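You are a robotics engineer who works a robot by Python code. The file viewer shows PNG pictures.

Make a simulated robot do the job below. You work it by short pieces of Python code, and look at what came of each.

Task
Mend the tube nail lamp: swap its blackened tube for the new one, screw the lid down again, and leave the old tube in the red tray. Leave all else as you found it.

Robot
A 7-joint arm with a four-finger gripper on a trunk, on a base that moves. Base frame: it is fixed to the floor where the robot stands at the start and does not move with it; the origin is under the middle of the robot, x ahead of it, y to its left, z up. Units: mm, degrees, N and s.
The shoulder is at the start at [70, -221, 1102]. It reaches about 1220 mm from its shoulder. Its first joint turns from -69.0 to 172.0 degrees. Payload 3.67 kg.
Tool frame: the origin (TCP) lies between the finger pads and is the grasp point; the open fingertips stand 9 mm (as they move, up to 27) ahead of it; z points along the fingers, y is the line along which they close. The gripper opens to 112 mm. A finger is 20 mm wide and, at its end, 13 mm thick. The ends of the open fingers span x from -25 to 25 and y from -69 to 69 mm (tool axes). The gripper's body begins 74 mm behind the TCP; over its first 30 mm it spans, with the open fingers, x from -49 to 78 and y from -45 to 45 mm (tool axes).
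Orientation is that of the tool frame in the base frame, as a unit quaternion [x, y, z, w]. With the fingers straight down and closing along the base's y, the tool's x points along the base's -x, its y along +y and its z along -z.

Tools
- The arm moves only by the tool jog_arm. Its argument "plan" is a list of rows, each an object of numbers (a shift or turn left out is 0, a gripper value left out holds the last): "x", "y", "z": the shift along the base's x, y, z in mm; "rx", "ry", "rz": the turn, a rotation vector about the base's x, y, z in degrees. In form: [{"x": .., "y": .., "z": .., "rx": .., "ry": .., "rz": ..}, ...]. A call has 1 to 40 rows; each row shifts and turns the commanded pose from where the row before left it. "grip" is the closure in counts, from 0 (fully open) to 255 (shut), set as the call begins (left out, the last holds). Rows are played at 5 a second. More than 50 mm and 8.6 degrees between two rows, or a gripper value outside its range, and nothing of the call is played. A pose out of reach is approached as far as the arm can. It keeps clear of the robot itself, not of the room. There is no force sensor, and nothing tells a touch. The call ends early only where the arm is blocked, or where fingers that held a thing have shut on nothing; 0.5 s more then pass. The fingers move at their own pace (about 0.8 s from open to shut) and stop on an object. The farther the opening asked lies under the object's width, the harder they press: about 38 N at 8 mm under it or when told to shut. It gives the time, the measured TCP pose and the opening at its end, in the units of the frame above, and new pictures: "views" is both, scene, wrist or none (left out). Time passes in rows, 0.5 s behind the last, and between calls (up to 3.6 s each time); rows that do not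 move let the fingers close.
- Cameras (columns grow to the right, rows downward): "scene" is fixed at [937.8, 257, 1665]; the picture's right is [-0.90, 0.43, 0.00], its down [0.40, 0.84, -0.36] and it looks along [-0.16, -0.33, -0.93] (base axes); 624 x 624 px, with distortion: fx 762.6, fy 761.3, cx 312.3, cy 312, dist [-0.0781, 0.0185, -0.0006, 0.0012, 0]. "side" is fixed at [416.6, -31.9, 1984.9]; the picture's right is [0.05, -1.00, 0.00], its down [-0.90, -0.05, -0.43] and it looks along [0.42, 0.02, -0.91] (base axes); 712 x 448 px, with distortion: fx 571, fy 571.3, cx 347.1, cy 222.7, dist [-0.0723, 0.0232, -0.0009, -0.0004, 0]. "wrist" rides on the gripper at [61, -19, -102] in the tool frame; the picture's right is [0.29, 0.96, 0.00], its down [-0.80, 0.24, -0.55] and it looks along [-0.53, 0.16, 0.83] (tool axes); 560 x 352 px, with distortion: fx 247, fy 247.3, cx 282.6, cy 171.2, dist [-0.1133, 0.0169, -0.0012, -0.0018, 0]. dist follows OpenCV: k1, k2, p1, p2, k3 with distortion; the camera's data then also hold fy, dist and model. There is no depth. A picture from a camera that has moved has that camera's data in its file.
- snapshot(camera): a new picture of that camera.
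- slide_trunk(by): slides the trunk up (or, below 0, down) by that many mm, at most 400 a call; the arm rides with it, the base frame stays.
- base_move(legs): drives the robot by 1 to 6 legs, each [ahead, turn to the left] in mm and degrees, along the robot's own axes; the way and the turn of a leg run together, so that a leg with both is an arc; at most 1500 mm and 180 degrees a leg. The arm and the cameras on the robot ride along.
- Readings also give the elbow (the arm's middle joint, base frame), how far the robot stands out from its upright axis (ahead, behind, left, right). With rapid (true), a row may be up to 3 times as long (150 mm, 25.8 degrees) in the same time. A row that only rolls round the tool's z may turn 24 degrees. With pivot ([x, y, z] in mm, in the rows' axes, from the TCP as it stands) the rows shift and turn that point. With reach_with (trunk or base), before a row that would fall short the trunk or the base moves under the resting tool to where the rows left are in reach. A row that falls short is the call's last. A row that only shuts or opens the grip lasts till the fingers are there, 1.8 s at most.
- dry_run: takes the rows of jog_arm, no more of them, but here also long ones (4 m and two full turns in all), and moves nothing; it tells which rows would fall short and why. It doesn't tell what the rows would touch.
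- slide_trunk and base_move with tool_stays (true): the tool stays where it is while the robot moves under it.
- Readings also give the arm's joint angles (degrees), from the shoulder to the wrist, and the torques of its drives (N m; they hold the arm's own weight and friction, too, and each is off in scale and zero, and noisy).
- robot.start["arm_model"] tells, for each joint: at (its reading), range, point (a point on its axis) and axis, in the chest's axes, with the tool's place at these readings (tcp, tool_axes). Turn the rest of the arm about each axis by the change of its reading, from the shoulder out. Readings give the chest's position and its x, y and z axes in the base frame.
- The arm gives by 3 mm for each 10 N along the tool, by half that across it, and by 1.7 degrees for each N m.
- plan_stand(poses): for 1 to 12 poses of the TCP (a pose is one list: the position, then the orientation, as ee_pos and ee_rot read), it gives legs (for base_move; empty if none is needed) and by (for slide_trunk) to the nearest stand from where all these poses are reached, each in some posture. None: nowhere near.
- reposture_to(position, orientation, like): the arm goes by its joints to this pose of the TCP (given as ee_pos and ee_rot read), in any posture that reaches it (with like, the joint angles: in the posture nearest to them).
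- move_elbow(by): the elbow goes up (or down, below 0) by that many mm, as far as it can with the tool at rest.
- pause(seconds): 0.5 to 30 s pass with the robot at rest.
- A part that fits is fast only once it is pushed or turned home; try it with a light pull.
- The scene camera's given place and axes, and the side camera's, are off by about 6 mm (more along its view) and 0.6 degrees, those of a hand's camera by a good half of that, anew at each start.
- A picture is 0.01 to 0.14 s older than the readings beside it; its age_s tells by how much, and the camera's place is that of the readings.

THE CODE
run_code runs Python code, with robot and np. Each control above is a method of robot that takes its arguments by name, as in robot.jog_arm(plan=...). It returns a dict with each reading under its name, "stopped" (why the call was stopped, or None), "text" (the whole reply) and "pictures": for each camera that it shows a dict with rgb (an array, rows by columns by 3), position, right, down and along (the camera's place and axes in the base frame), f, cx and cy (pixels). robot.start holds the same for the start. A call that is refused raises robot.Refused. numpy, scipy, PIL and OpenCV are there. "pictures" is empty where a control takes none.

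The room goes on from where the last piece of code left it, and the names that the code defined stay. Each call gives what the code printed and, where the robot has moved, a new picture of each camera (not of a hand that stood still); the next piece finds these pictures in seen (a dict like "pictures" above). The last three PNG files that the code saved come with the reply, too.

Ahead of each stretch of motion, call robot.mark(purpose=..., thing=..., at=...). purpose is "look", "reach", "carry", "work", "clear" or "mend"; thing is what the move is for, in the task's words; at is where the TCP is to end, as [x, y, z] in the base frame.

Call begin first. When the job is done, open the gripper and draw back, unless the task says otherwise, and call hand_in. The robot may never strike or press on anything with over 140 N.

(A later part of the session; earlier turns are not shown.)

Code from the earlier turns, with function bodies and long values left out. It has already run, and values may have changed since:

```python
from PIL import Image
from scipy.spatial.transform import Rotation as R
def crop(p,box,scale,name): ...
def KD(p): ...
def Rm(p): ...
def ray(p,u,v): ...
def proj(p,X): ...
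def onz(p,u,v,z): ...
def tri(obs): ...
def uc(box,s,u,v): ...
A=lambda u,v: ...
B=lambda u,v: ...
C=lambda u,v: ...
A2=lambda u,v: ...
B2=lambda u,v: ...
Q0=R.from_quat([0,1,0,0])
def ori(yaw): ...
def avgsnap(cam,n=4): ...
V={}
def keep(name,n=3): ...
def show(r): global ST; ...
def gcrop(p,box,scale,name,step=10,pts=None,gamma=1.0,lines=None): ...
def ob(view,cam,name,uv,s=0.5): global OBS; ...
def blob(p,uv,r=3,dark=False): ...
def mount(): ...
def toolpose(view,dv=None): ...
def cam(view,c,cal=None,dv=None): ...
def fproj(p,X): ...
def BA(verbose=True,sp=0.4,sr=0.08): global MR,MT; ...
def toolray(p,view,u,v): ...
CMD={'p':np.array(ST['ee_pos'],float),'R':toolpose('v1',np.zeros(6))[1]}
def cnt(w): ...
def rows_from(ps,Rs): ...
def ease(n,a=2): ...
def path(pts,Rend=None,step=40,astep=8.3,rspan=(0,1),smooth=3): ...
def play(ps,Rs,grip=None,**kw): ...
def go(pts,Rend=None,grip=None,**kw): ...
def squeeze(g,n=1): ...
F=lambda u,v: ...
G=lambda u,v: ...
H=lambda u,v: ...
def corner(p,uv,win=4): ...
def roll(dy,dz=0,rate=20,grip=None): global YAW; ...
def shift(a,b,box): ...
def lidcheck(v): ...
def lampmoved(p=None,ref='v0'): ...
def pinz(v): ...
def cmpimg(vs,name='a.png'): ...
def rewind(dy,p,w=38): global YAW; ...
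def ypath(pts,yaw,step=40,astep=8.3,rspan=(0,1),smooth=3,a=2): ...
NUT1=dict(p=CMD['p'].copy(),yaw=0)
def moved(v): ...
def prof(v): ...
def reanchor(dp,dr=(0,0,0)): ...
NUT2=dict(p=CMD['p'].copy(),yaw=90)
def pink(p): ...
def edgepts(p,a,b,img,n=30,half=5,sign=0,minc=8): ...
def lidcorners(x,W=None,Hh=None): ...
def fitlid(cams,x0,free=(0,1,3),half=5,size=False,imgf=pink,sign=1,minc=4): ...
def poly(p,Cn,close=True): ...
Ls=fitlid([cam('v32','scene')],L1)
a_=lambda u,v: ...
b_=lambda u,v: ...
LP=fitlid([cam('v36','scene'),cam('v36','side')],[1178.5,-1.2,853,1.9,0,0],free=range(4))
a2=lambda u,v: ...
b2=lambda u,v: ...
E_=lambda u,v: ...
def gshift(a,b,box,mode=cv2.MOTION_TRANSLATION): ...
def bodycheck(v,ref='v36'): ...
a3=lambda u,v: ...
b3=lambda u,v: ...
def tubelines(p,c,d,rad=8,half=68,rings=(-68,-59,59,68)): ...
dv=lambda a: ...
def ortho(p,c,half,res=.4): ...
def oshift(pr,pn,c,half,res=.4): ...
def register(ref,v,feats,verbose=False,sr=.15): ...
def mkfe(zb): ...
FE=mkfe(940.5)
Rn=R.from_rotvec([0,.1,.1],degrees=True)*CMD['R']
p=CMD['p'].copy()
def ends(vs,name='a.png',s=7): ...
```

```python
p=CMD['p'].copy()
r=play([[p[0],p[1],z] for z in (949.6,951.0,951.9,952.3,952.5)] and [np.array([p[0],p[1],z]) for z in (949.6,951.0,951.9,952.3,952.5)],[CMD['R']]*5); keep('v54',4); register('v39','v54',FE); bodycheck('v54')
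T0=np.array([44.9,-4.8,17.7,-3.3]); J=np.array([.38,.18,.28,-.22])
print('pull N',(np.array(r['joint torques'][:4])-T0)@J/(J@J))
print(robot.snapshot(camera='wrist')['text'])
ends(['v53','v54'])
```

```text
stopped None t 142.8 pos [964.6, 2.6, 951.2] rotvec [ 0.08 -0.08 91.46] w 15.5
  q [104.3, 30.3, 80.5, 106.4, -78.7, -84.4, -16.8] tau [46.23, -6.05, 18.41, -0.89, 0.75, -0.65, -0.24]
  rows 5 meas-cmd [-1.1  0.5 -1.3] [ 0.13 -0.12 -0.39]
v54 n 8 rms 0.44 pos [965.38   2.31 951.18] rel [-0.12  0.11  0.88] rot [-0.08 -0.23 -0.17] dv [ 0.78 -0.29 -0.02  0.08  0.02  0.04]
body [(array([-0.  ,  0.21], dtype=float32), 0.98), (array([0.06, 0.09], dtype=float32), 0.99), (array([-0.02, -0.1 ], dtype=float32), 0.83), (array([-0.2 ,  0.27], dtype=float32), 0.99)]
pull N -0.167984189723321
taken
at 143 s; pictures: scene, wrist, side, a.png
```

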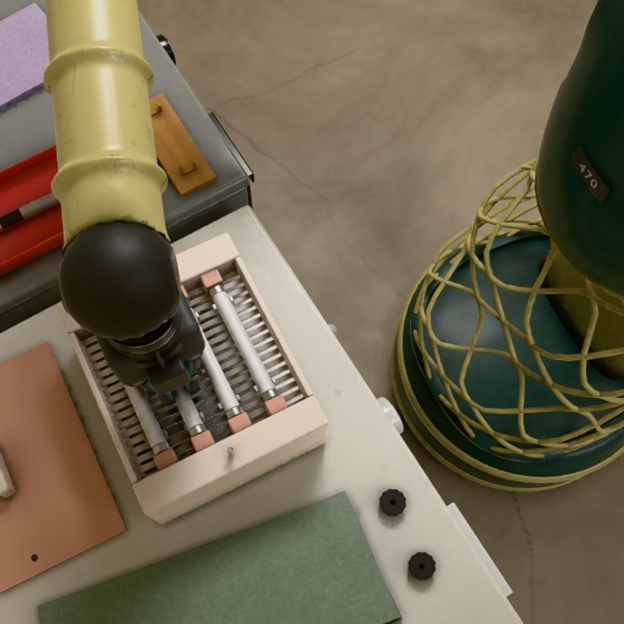

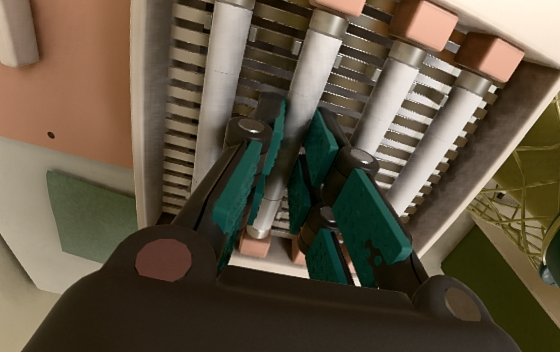

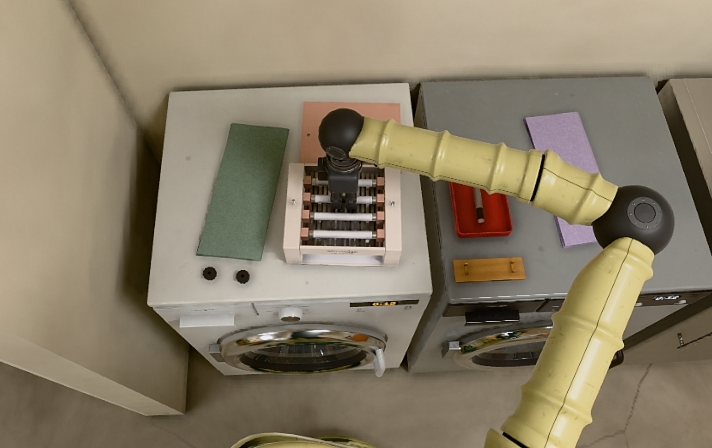

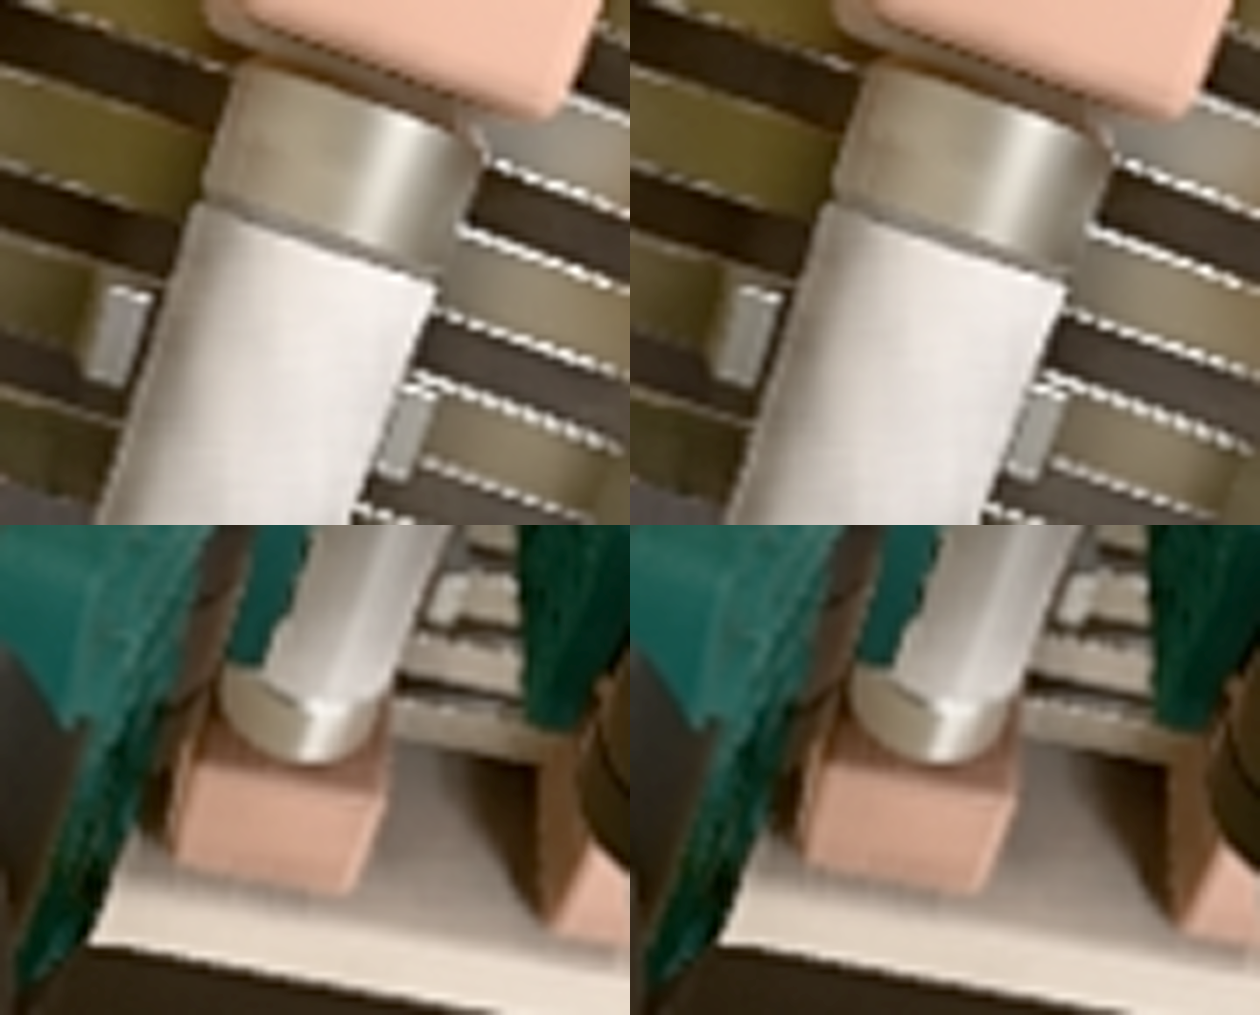

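```python
p=CMD['p'].copy()
r=play([p+[0,0,.4],p+[0,0,.8]],[CMD['R']]*2); keep('v55',4); register('v39','v55',FE); bodycheck('v55')
```

```text
stopped None t 143.4 pos [964.6, 2.6, 951.3] rotvec [ 0.08 -0.08 91.46] w 15.5
  q [104.3, 30.3, 80.5, 106.4, -78.7, -84.4, -16.7] tau [48.21, -5.1, 19.79, -1.13, 1.01, -0.62, -0.36]
  rows 2 meas-cmd [-1.1  0.5 -2. ] [ 0.13 -0.12 -0.39]
v55 n 8 rms 0.72 pos [965.35   2.32 951.18] rel [-0.15  0.12  0.88] rot [-0.09 -0.22 -0.17] dv [ 0.75 -0.28 -0.12  0.09  0.01  0.04]
body [(array([-0.01,  0.21], dtype=float32), 0.97), (array([0.08, 0.07], dtype=float32), 0.99), (array([-0.  , -0.11], dtype=float32), 0.83), (array([-0.19,  0.23], dtype=float32), 0.99)]
at 143 s; pictures: scene, wrist, side
```

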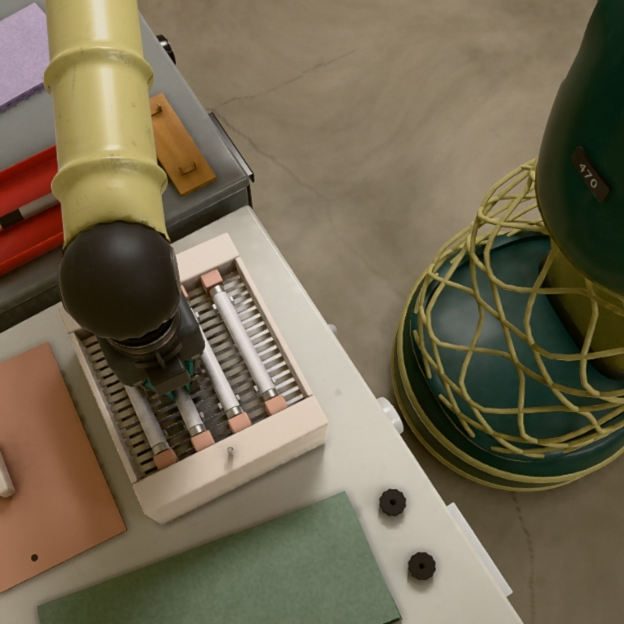

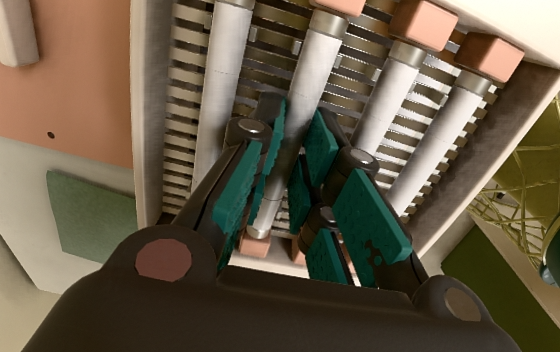

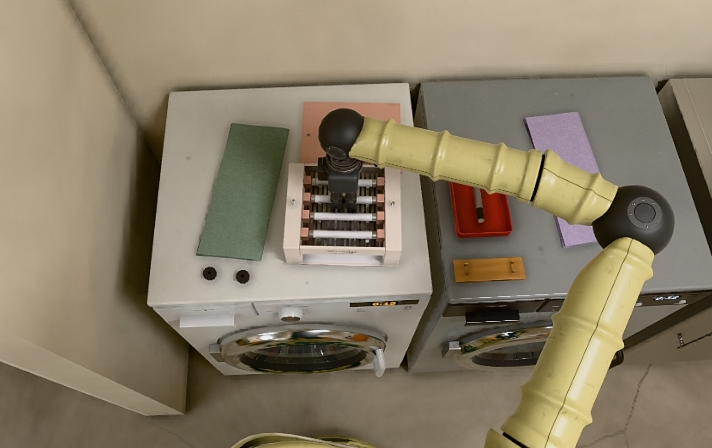

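```python
robot.mark(purpose='clear',thing="new tube",at=[965.5,2.2,953])
r=squeeze(cnt(29))
print((CMD['R']*Q0.inv()).as_euler('xyz',degrees=True))
reanchor([0,.2,-.1],[.1,-.1,-.25])
robot.mark(purpose='reach',thing="lamp lid",at=[1177,-3,883.5])
p=CMD['p'].copy()
ps,Rs=path([[p[0],p[1],1010],[975,2,1035],[1165,-3,1035],[1177,-3.2,985],[1177,-3.2,883.5]],ori(92),step=34,rspan=(.2,.8))
r=play(ps,Rs); YAW=92; keep('v56',5); bodycheck('v56')
w=cam('v56','wrist'); Lw=fitlid([w],LP,free=(0,1,2,3)); t,Rt=toolpose('v56'); print('lid - tcp',Lw[:3]-t,(Rt*Q0.inv()).as_euler('xyz',degrees=True))
gcrop(V['v56']['scene'],(30,200,360,540),3.3,'a.png',gamma=.8)
Image.fromarray(np.vstack([gcrop(V[v]['side'],(295,175,395,225),11,None,gamma=.7) for v in('v36','v56')])).save('b.png')
```

```text
stopped None t 144.2 pos [964.7, 1.7, 953.0] rotvec [-0.08 -0.08 91.94] w 28.8
  q [104.4, 30.3, 80.5, 106.4, -78.6, -84.5, -17.2] tau [44.62, -4.95, 17.95, -3.18, 0.54, -0.52, -0.29]
  rows 1 meas-cmd [-1.  -0.4 -0.3] [ 0.13 -0.28  0.09]
[ 0.2   0.04 91.85]
stopped None t 147.5 pos [1174.9, -3.5, 884.5] rotvec [ 0.16  0.16 91.95] w 28.8
  q [96.7, 19.0, 78.7, 71.4, -81.0, -83.6, -40.5] tau [55.49, -3.63, 16.32, -2.89, 0.56, -0.46, -0.22]
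  rows 14 meas-cmd [-2.1 -0.3  1. ] [-0.16  0.16 -0.06]
body [(array([-0.07,  0.24], dtype=float32), 0.98), (array([0.1 , 0.08], dtype=float32), 0.99), (array([-0.19, -0.02], dtype=float32), 0.98), (array([-0.2 ,  0.17], dtype=float32), 0.99)]
lid [1175.32   -2.1   853.74    2.01    0.      0.    196.    236.2 ] n [0, 28, 20, 27] med 0.09
lid - tcp [  0.42   1.4  -30.76] [ 0.15  0.08 92.01]
at 147 s; pictures: scene, wrist, side, a.png, b.png
```

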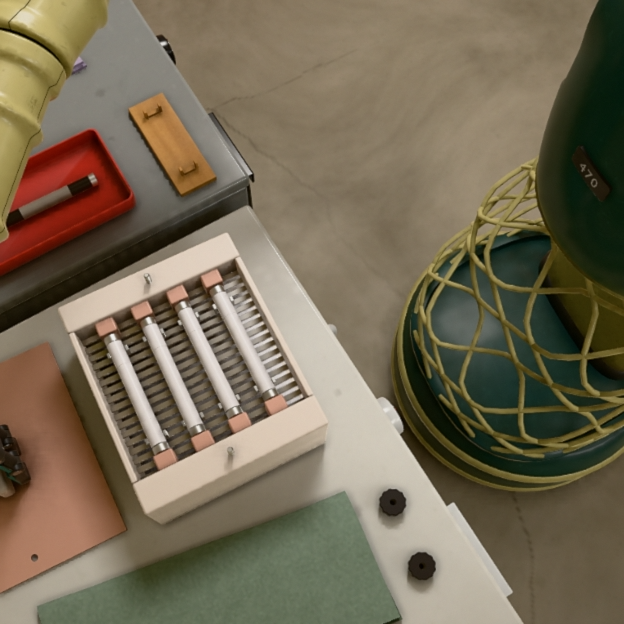

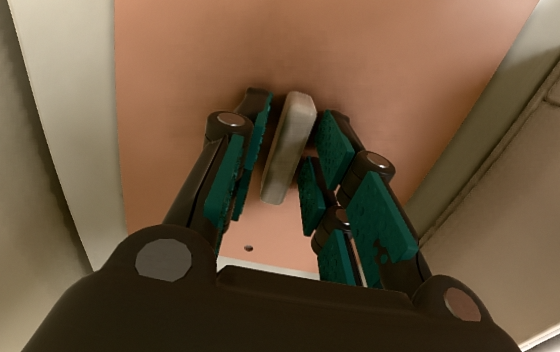

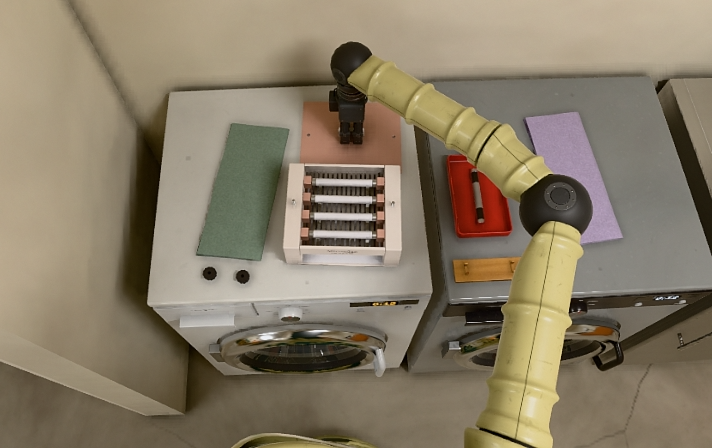

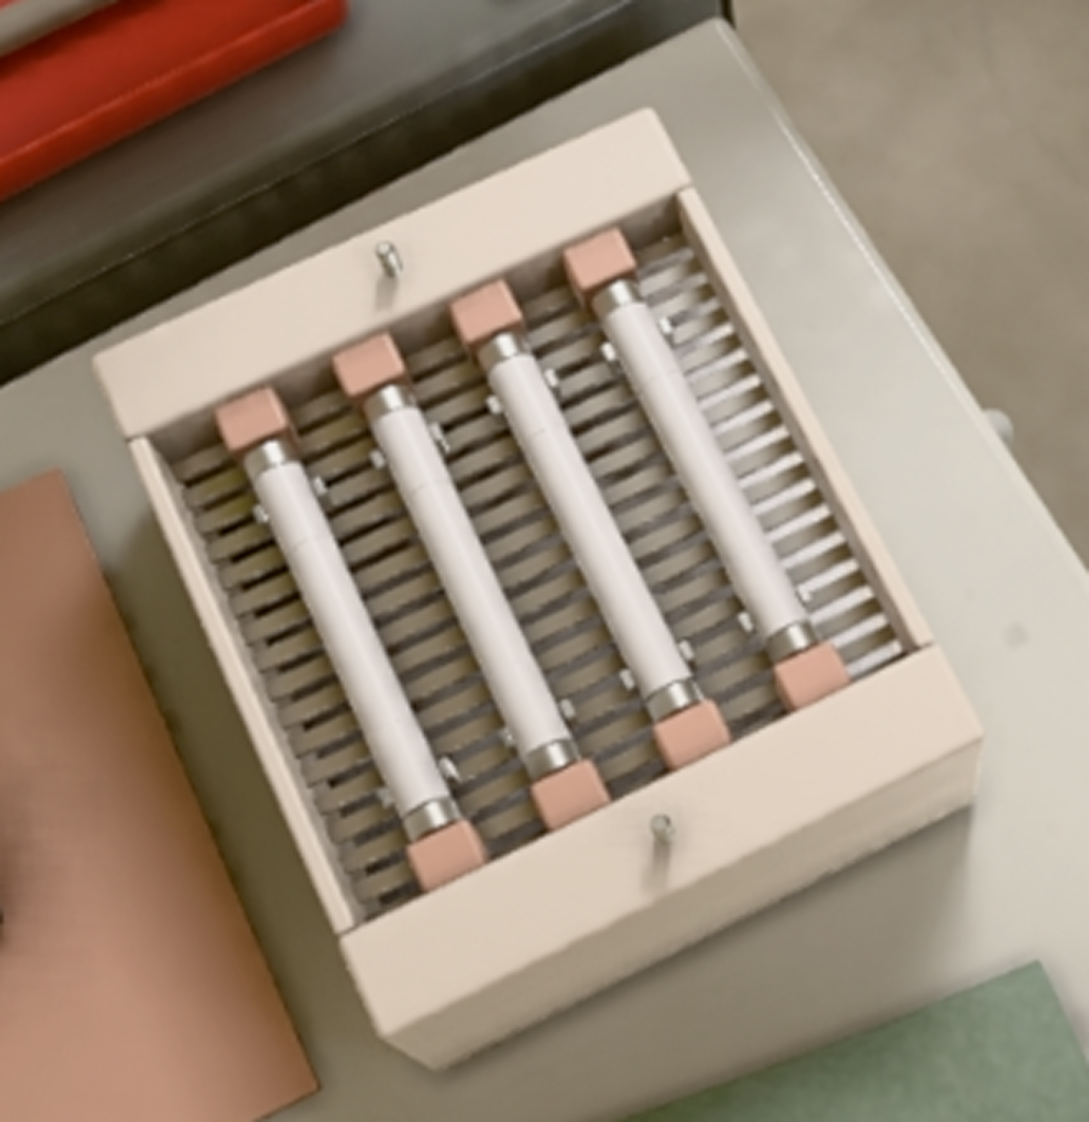

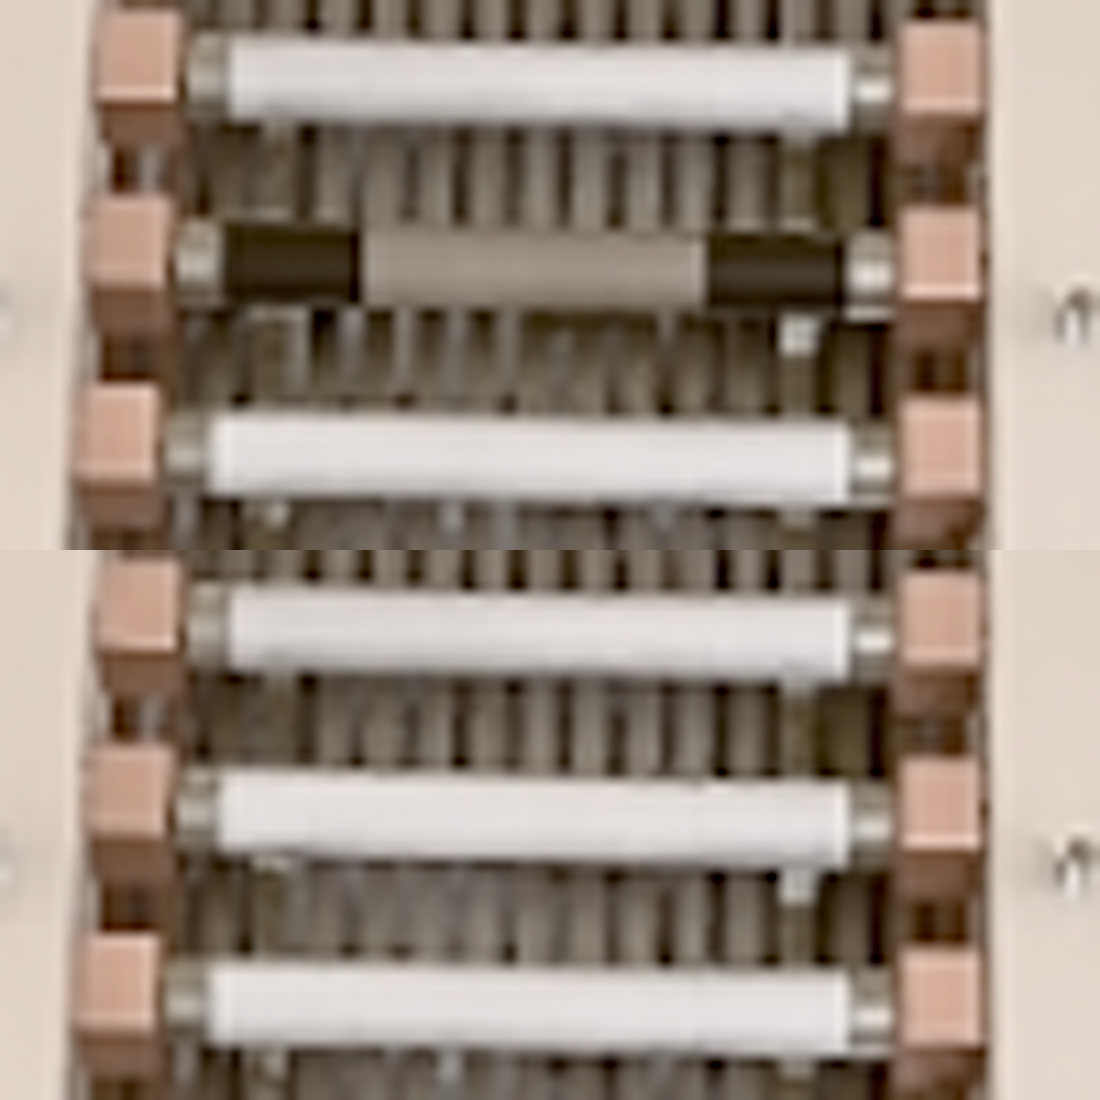

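```python
sc=cam('v56','scene')
Sg=[np.array([945.1,2.1,962.6])+100.9*s*np.array(dv(91.95)) for s in(-1,1)]
uvs=proj(sc,Sg); print(uvs)
Image.fromarray(np.hstack([gcrop(sc,(int(u)-10,int(v)-10,int(u)+14,int(v)+16),26,None,pts=[(u,v)]) for u,v in uvs])).save('a.png')
r=squeeze(cnt(4)); keep('v57',3); LIDG2=CMD['p'].copy()
La=fitlid([cam('v57','scene'),cam('v57','side')],LP,free=range(4)); print(La[:3]-CMD['p'])
if 12<r['gripper_width']<16:
    robot.mark(purpose='carry',thing="lamp lid",at=[945.2,2.0,980])
    tg=np.array([945.3,2.25,0])-np.r_[(La[:3]-CMD['p'])[:2],0]
    ps,Rs=path([[1177,-3.2,975],[1172,-3,1035],[965,2,1040],tg+[0,0,1025],tg+[0,0,1008]],ori(91.9),step=32)
    ps=list(ps)+[tg+[0,0,1005.5],tg+[0,0,1004]]; Rs=Rs+[Rs[-1]]*2
    r=play(ps,Rs); keep('v58',4)
    Lb=fitlid([cam('v58','scene'),cam('v58','side')],[945.3,2.2,973,1.9,0,0],free=range(6))
    Lb=fitlid([cam('v58','scene'),cam('v58','side')],[945.3,2.2,973,1.9,0,0],free=range(4))
    print('ref'); fitlid([cam('v32','scene'),cam('v32','side')],Ls,free=range(6)); Lref=fitlid([cam('v32','scene'),cam('v32','side')],Ls,free=range(4))
```

```text
[[145.65 274.44]
 [229.61 448.77]]
stopped None t 148.0 pos [1174.5, -3.7, 884.2] rotvec [ 0.08  0.08 91.94] w 14.0
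  q [96.7, 19.0, 78.7, 71.5, -81.0, -83.6, -40.5] tau [55.17, -4.15, 16.4, -2.01, 0.51, -0.55, -0.29]
  rows 1 meas-cmd [-2.5 -0.5  0.7] [-0.08  0.08 -0.06]
lid [1176.05   -2.76  853.39    1.97    0.      0.    196.    236.2 ] n [45, 18, 66, 40] med 0.1
[ -0.95   0.44 -30.11]
stopped None t 151.7 pos [946.5, 0.8, 1005.2] rotvec [ 0.16  0.16 91.95] w 14.0
  q [108.0, 30.9, 82.3, 107.8, -74.6, -87.1, -16.4] tau [45.29, -6.17, 18.28, -4.0, 0.25, -0.47, -0.25]
  rows 16 meas-cmd [ 0.25 -1.01  1.2 ] [-0.16  0.16  0.04]
lid [945.84   2.2  973.95   1.95  -0.13  -0.53 196.   236.2 ] n [53, 54, 80, 80] med 0.1
lid [945.95   2.19 973.62   1.93   0.     0.   196.   236.2 ] n [53, 57, 80, 80] med 0.1
ref
lid [944.96   2.05 948.67   1.91   0.02  -0.42 196.   236.2 ] n [51, 53, 80, 80] med 0.1
lid [945.03   2.   948.28   1.88   0.     0.   196.   236.2 ] n [51, 54, 80, 80] med 0.1
at 152 s; pictures: scene, wrist, side, a.png
```

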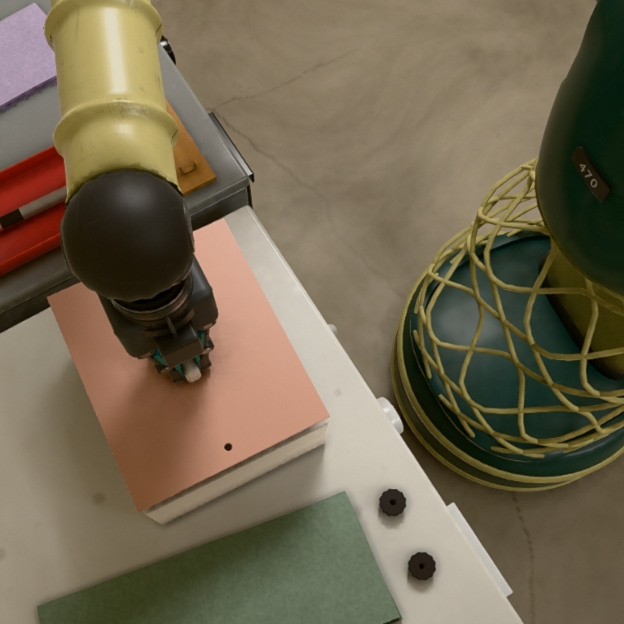

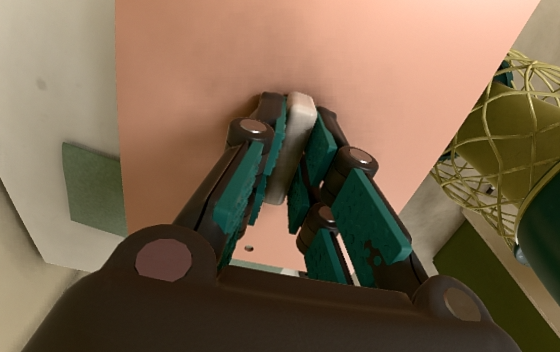

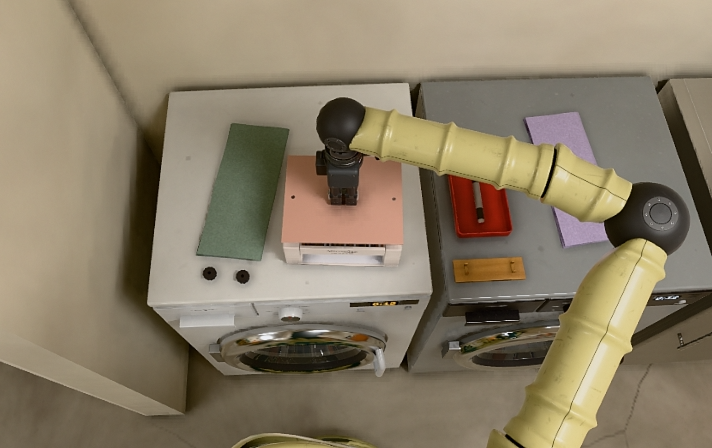

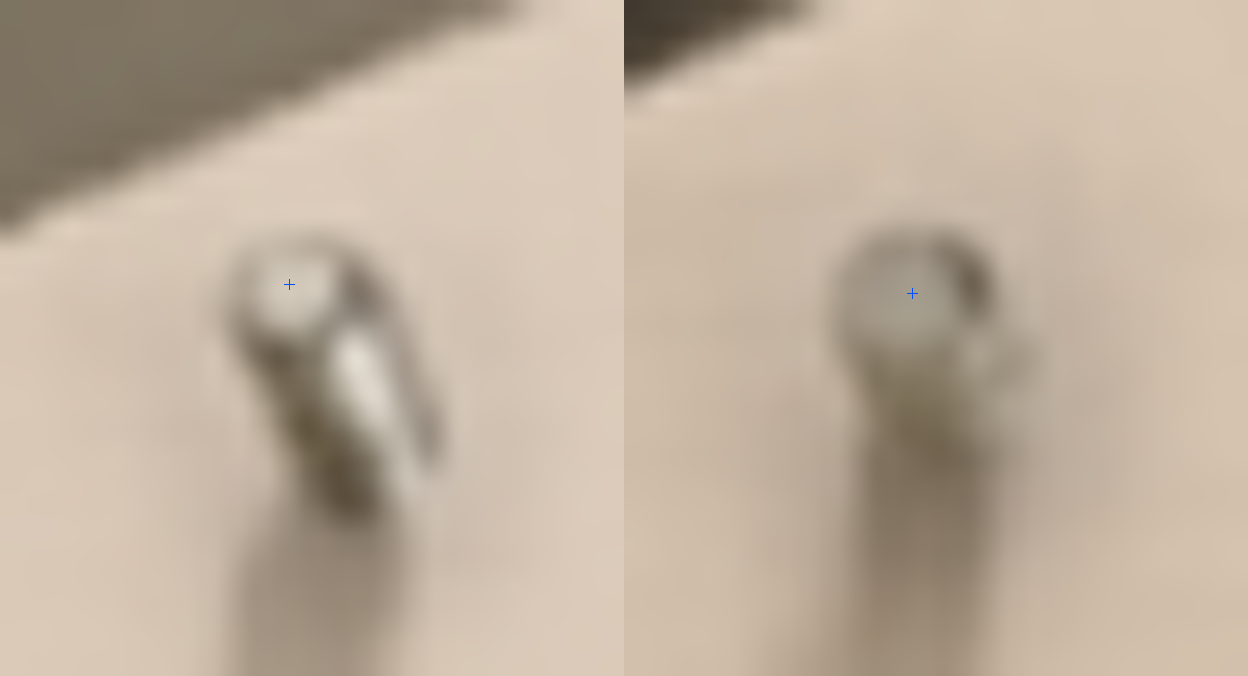

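```python
SR=np.array([948.43,-98.4,962.6]); SL=np.array([941.94,102.9,962.6])
def lidnow(v,z):
    cs=[cam(v,'scene'),cam(v,'side')]
    L=fitlid(cs,[945.3,2.2,z,1.9,0,0],free=range(4)); fitlid(cs,L,free=range(6))
    zz=L[2]+.6
    print('holeL-stud',onz(cs[0],*blob(cs[0],proj(cs[0],[SL[0],SL[1],zz])[0],7,True),zz)-SL); return L
lidnow('v58',973.6)
r=go([CMD['p']+[-.5,0,-6.5]],ori(91.85),step=2); keep('v59',4); L=lidnow('v59',967)
gcrop(V['v59']['scene'],(215,433,245,463),20,'a.png',gamma=.6,pts=proj(sc,SL))
```

```text
lid [945.95   2.19 973.64   1.93   0.     0.   196.   236.2 ] n [53, 57, 80, 80] med 0.1
lid [945.84   2.2  973.97   1.95  -0.14  -0.54 196.   236.2 ] n [53, 54, 80, 80] med 0.1
holeL-stud [ 0.43 -0.02 11.64]
stopped None t 152.8 pos [946.1, 1.1, 998.6] rotvec [ 0.16  0.16 91.95] w 14.0
  q [107.3, 30.9, 82.6, 108.0, -75.3, -87.1, -16.0] tau [44.7, -4.2, 17.96, -4.59, 0.33, -0.51, -0.22]
  rows 5 meas-cmd [ 0.35 -0.71  1.1 ] [-0.16  0.16  0.09]
lid [944.99   3.4  967.73   1.93   0.     0.   196.   236.2 ] n [53, 53, 80, 80] med 0.1
lid [944.88   3.41 968.11   1.94  -0.07  -0.54 196.   236.2 ] n [53, 53, 80, 80] med 0.1
holeL-stud [-0.6   1.2   5.73]
at 153 s; pictures: scene, wrist, side, a.png
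```

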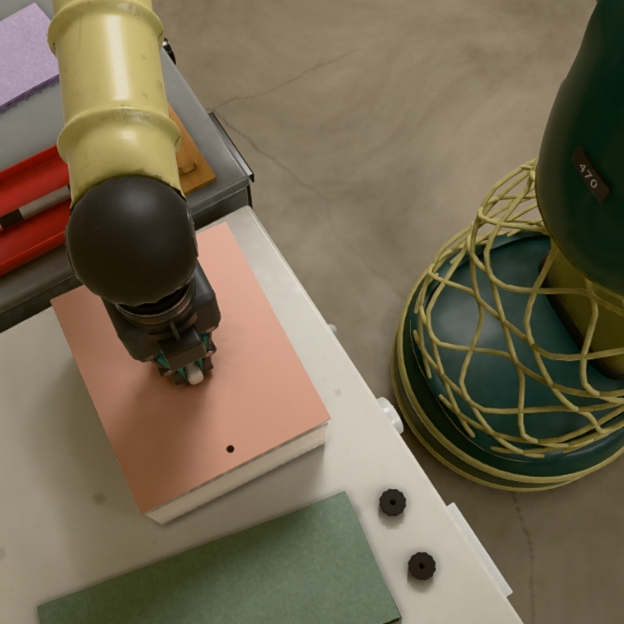

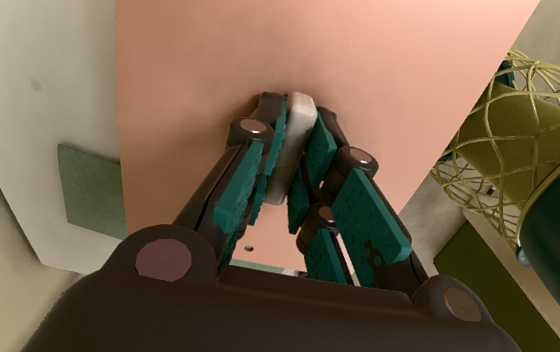

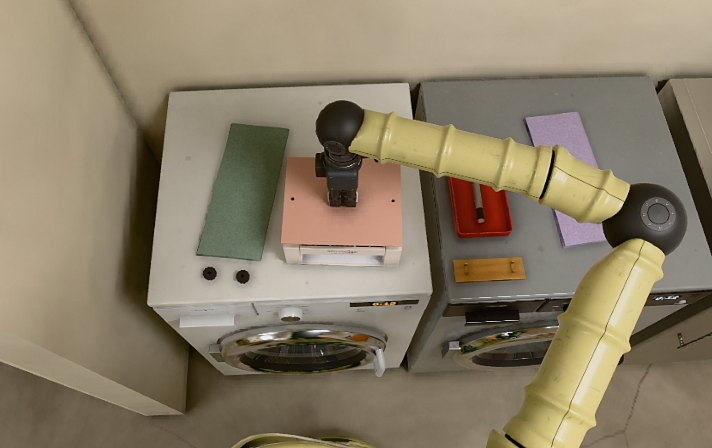

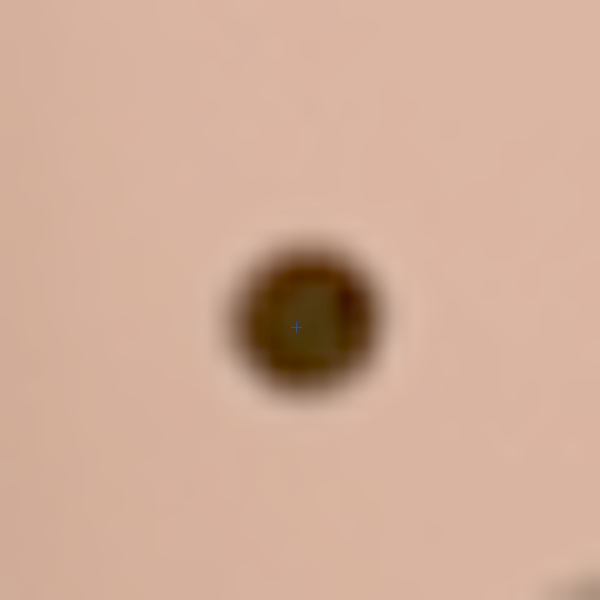

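```python
p=CMD['p'].copy()
r=play([p+[.1,-.5,-.4],p+[.15,-.7,-1.2],p+[.15,-.7,-2.2],p+[.15,-.7,-3.2],p+[.15,-.7,-4.2],p+[.15,-.7,-5.2]],[CMD['R']]*6); keep('v60',4); L=lidnow('v60',962.6)
Image.fromarray(np.hstack([gcrop(V['v60']['scene'],(215,433,245,463),14,None,gamma=.6,pts=proj(sc,SL)),gcrop(V['v60']['side'],(278,185,308,215),14,None,gamma=.6),gcrop(V['v60']['side'],(377,187,407,217),14,None,gamma=.6)])).save('a.png')
```

```text
stopped None t 154.5 pos [944.8, 1.7, 992.7] rotvec [ 0.16  0.16 91.95] w 14.0
  q [107.2, 30.9, 82.2, 108.1, -75.6, -86.7, -16.1] tau [44.95, -4.4, 18.55, -4.05, 0.27, -0.52, -0.32]
  rows 6 meas-cmd [-1.1   0.59  0.4 ] [-0.16  0.16  0.09]
lid [945.75   2.29 961.95   1.9    0.     0.   196.   236.2 ] n [53, 53, 80, 80] med 0.1
lid [945.62   2.3  962.34   1.92  -0.09  -0.6  196.   236.2 ] n [52, 53, 80, 80] med 0.1
holeL-stud [ 0.48 -0.29 -0.05]
at 154 s; pictures: scene, wrist, side, a.png
```

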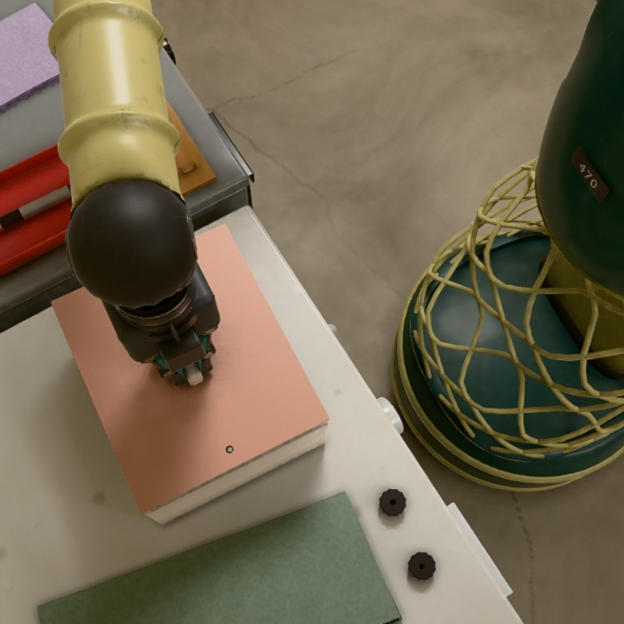

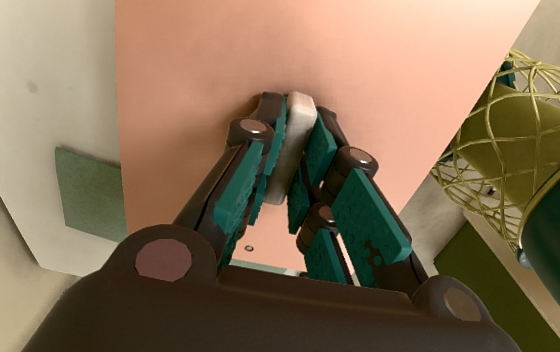

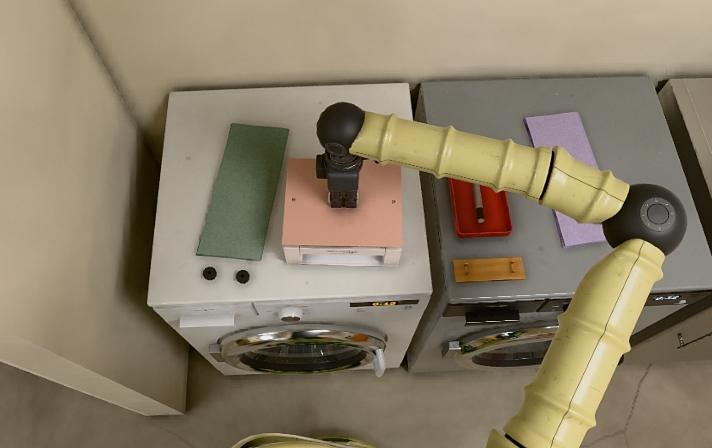

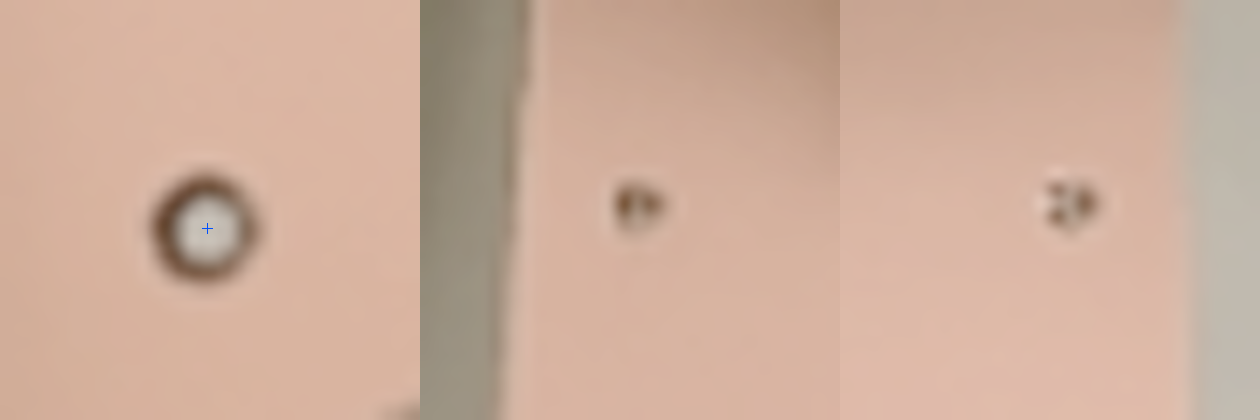

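```python
r=go([CMD['p']+[-.3,0,-15]],step=2.8); keep('v61',3)
L=fitlid([cam('v61','scene'),cam('v61','side')],Lref,free=range(6))
if L[2]<949.5:
    robot.mark(purpose='clear',thing="lamp lid",at=list(CMD['p']))
    r=squeeze(cnt(42)); keep('v62',4)
    L2=fitlid([cam('v62','scene'),cam('v62','side')],Lref,free=range(6))
    sc=cam('v62','scene'); sdc=cam('v62','side')
    def nutfit(v,X0,z=862.9):
        sc=cam(v,'scene'); u,vv=proj(sc,[X0[0],X0[1],z])[0]
        g=sc['rgb'].astype(float).mean(2); yy,xx=np.mgrid[:g.shape[0],:g.shape[1]]; m=np.clip((110-g)/50,0,1)*(np.hypot(xx-u,yy-vv)<19)
        c=((m*xx).sum()/m.sum(),(m*yy).sum()/m.sum()); return onz(sc,*c,z-5),onz(sc,*blob(sc,(u,vv),5.5,True),z)
    print(nutfit('v62',NUT2['p']),nutfit('v62',NUT1['p']))
    gcrop(sc,(360,470,460,600),8,'a.png',gamma=.5)
```

```text
stopped None t 156.1 pos [945.7, 1.3, 980.4] rotvec [ 0.24  0.08 91.94] w 14.0
  q [106.7, 31.0, 81.3, 108.5, -76.3, -85.6, -16.0] tau [44.87, -4.35, 16.99, -4.18, 0.31, -0.98, -0.24]
  rows 7 meas-cmd [0.1  0.19 3.1 ] [-0.08  0.24  0.09]
lid [945.26   1.62 948.46   1.96  -0.02  -0.52 196.   236.2 ] n [52, 53, 80, 80] med 0.1
stopped None t 156.7 pos [945.2, 0.2, 978.9] rotvec [ 0.24  0.08 91.94] w 41.5
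  q [106.6, 31.1, 81.2, 108.7, -76.4, -85.5, -15.9] tau [41.98, -5.53, 17.81, -3.38, 0.38, -0.52, -0.27]
  rows 1 meas-cmd [-0.4  -0.91  1.6 ] [-0.08  0.24  0.09]
lid [945.5    1.37 948.47   1.97  -0.06  -0.57 196.   236.2 ] n [51, 53, 80, 80] med 0.1
(array([811.3 , 206.82, 857.9 ]), array([810.61, 205.89, 862.9 ])) (array([813.59, 277.1 , 857.9 ]), array([813.84, 276.14, 862.9 ]))
at 157 s; pictures: scene, wrist, side, a.png
```

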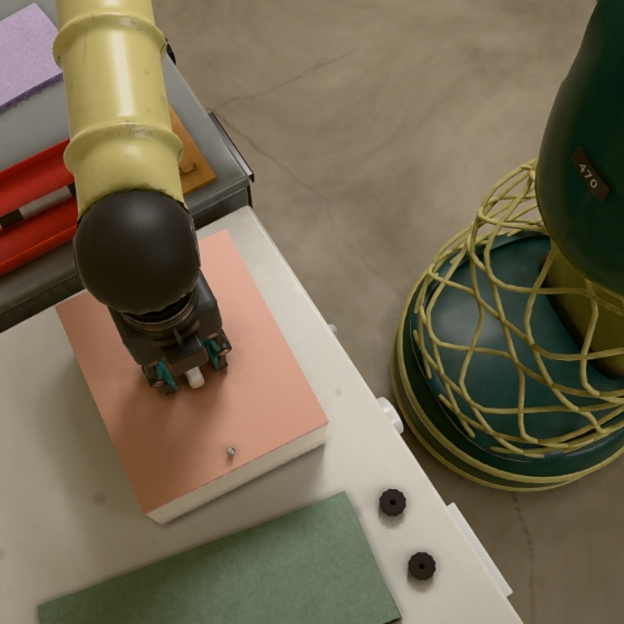

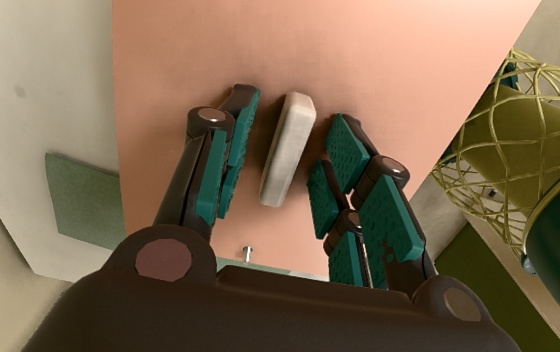

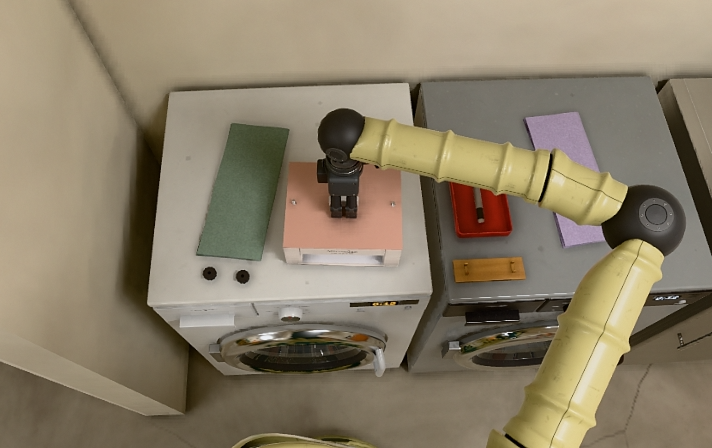

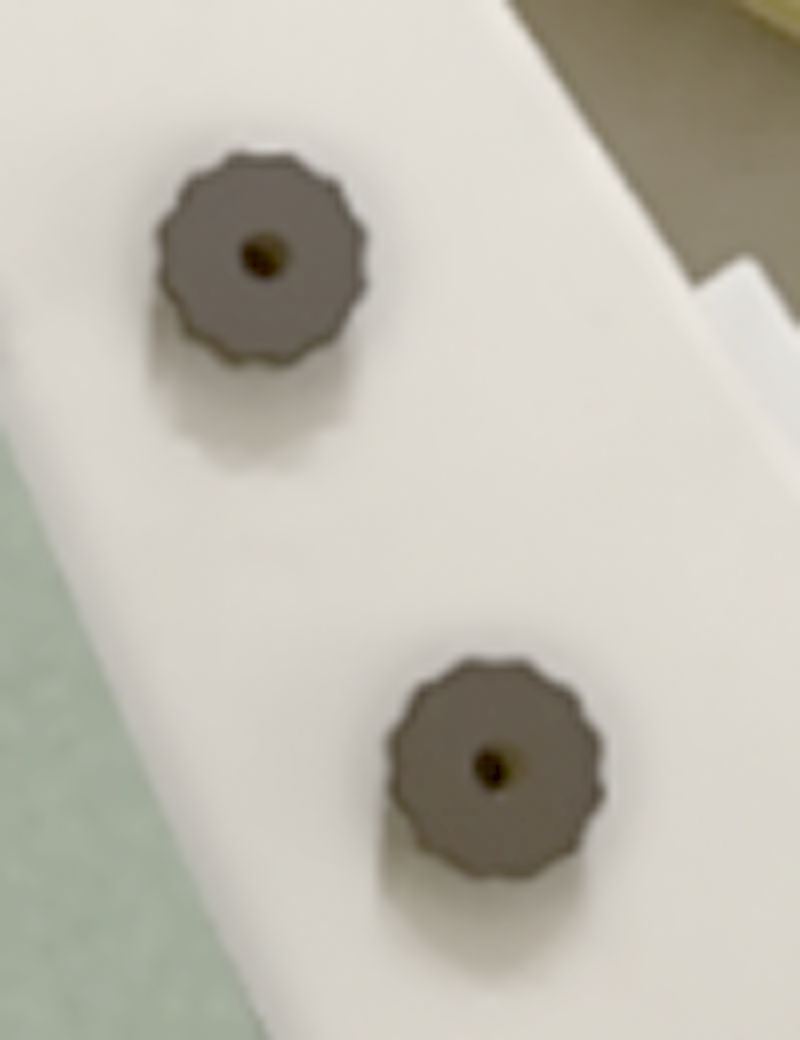

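```python
reanchor([-.3,-.4,.9],[-.12,.17,.05])
robot.mark(purpose='reach',thing="left lid screw (thumb nut)",at=[809.8,206.2,880])
p=CMD['p'].copy()
ps,Rs=ypath([[p[0],p[1],1025],[935,15,1050],[818,195,1045],[809.8,206.2,990],[809.8,206.2,892]],180,step=36,rspan=(.12,.85),a=3)
d=robot.dry_run(plan=rows_from(ps,Rs)+[dict(z=-13)])['text']; print(d)
r=play(ps,Rs); YAW=180; keep('v63',5)
def nutcentre(v,uv0=(286,143),z=None):
    w=cam(v,'wrist'); return blob(w,uv0,9,True)
sc=cam('v63','scene'); L3=fitlid([sc,cam('v63','side')],L2,free=range(6)); L3s=fitlid([sc],Ls)
uvs=proj(sc,[SR,SL])
Image.fromarray(np.hstack([gcrop(sc,(int(u)-10,int(v)-10,int(u)+14,int(v)+16),26,None,pts=[(u,v)]) for u,v in uvs])).save('a.png')
w=cam('v63','wrist'); t,Rt=toolpose('v63')
gcrop(w,(246,100,326,180),10,'b.png',gamma=.55,pts=proj(w,[[t[0]+0,t[1]+.35,862.9]]))
```

```text
every row is in reach
stopped None t 160.7 pos [808.3, 206.9, 892.5] rotvec [   0.      0.   -179.89] w 41.5
  q [96.6, 9.5, 85.2, 110.9, -85.2, -84.4, -78.9] tau [42.75, -2.1, 18.55, -0.74, 0.39, -0.6, -0.18]
  rows 18 meas-cmd [-1.5  0.7  0.5] [-0.   -0.    0.11]
lid [945.52   1.31 948.35   1.93  -0.08  -0.49 196.   236.2 ] n [51, 80, 59, 57] med 0.1
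lid [945.55   1.53 949.2    1.89   0.     0.   196.   236.2 ] n [36, 40, 40, 17] med 0.1
at 161 s; pictures: scene, wrist, side, a.png, b.png
```

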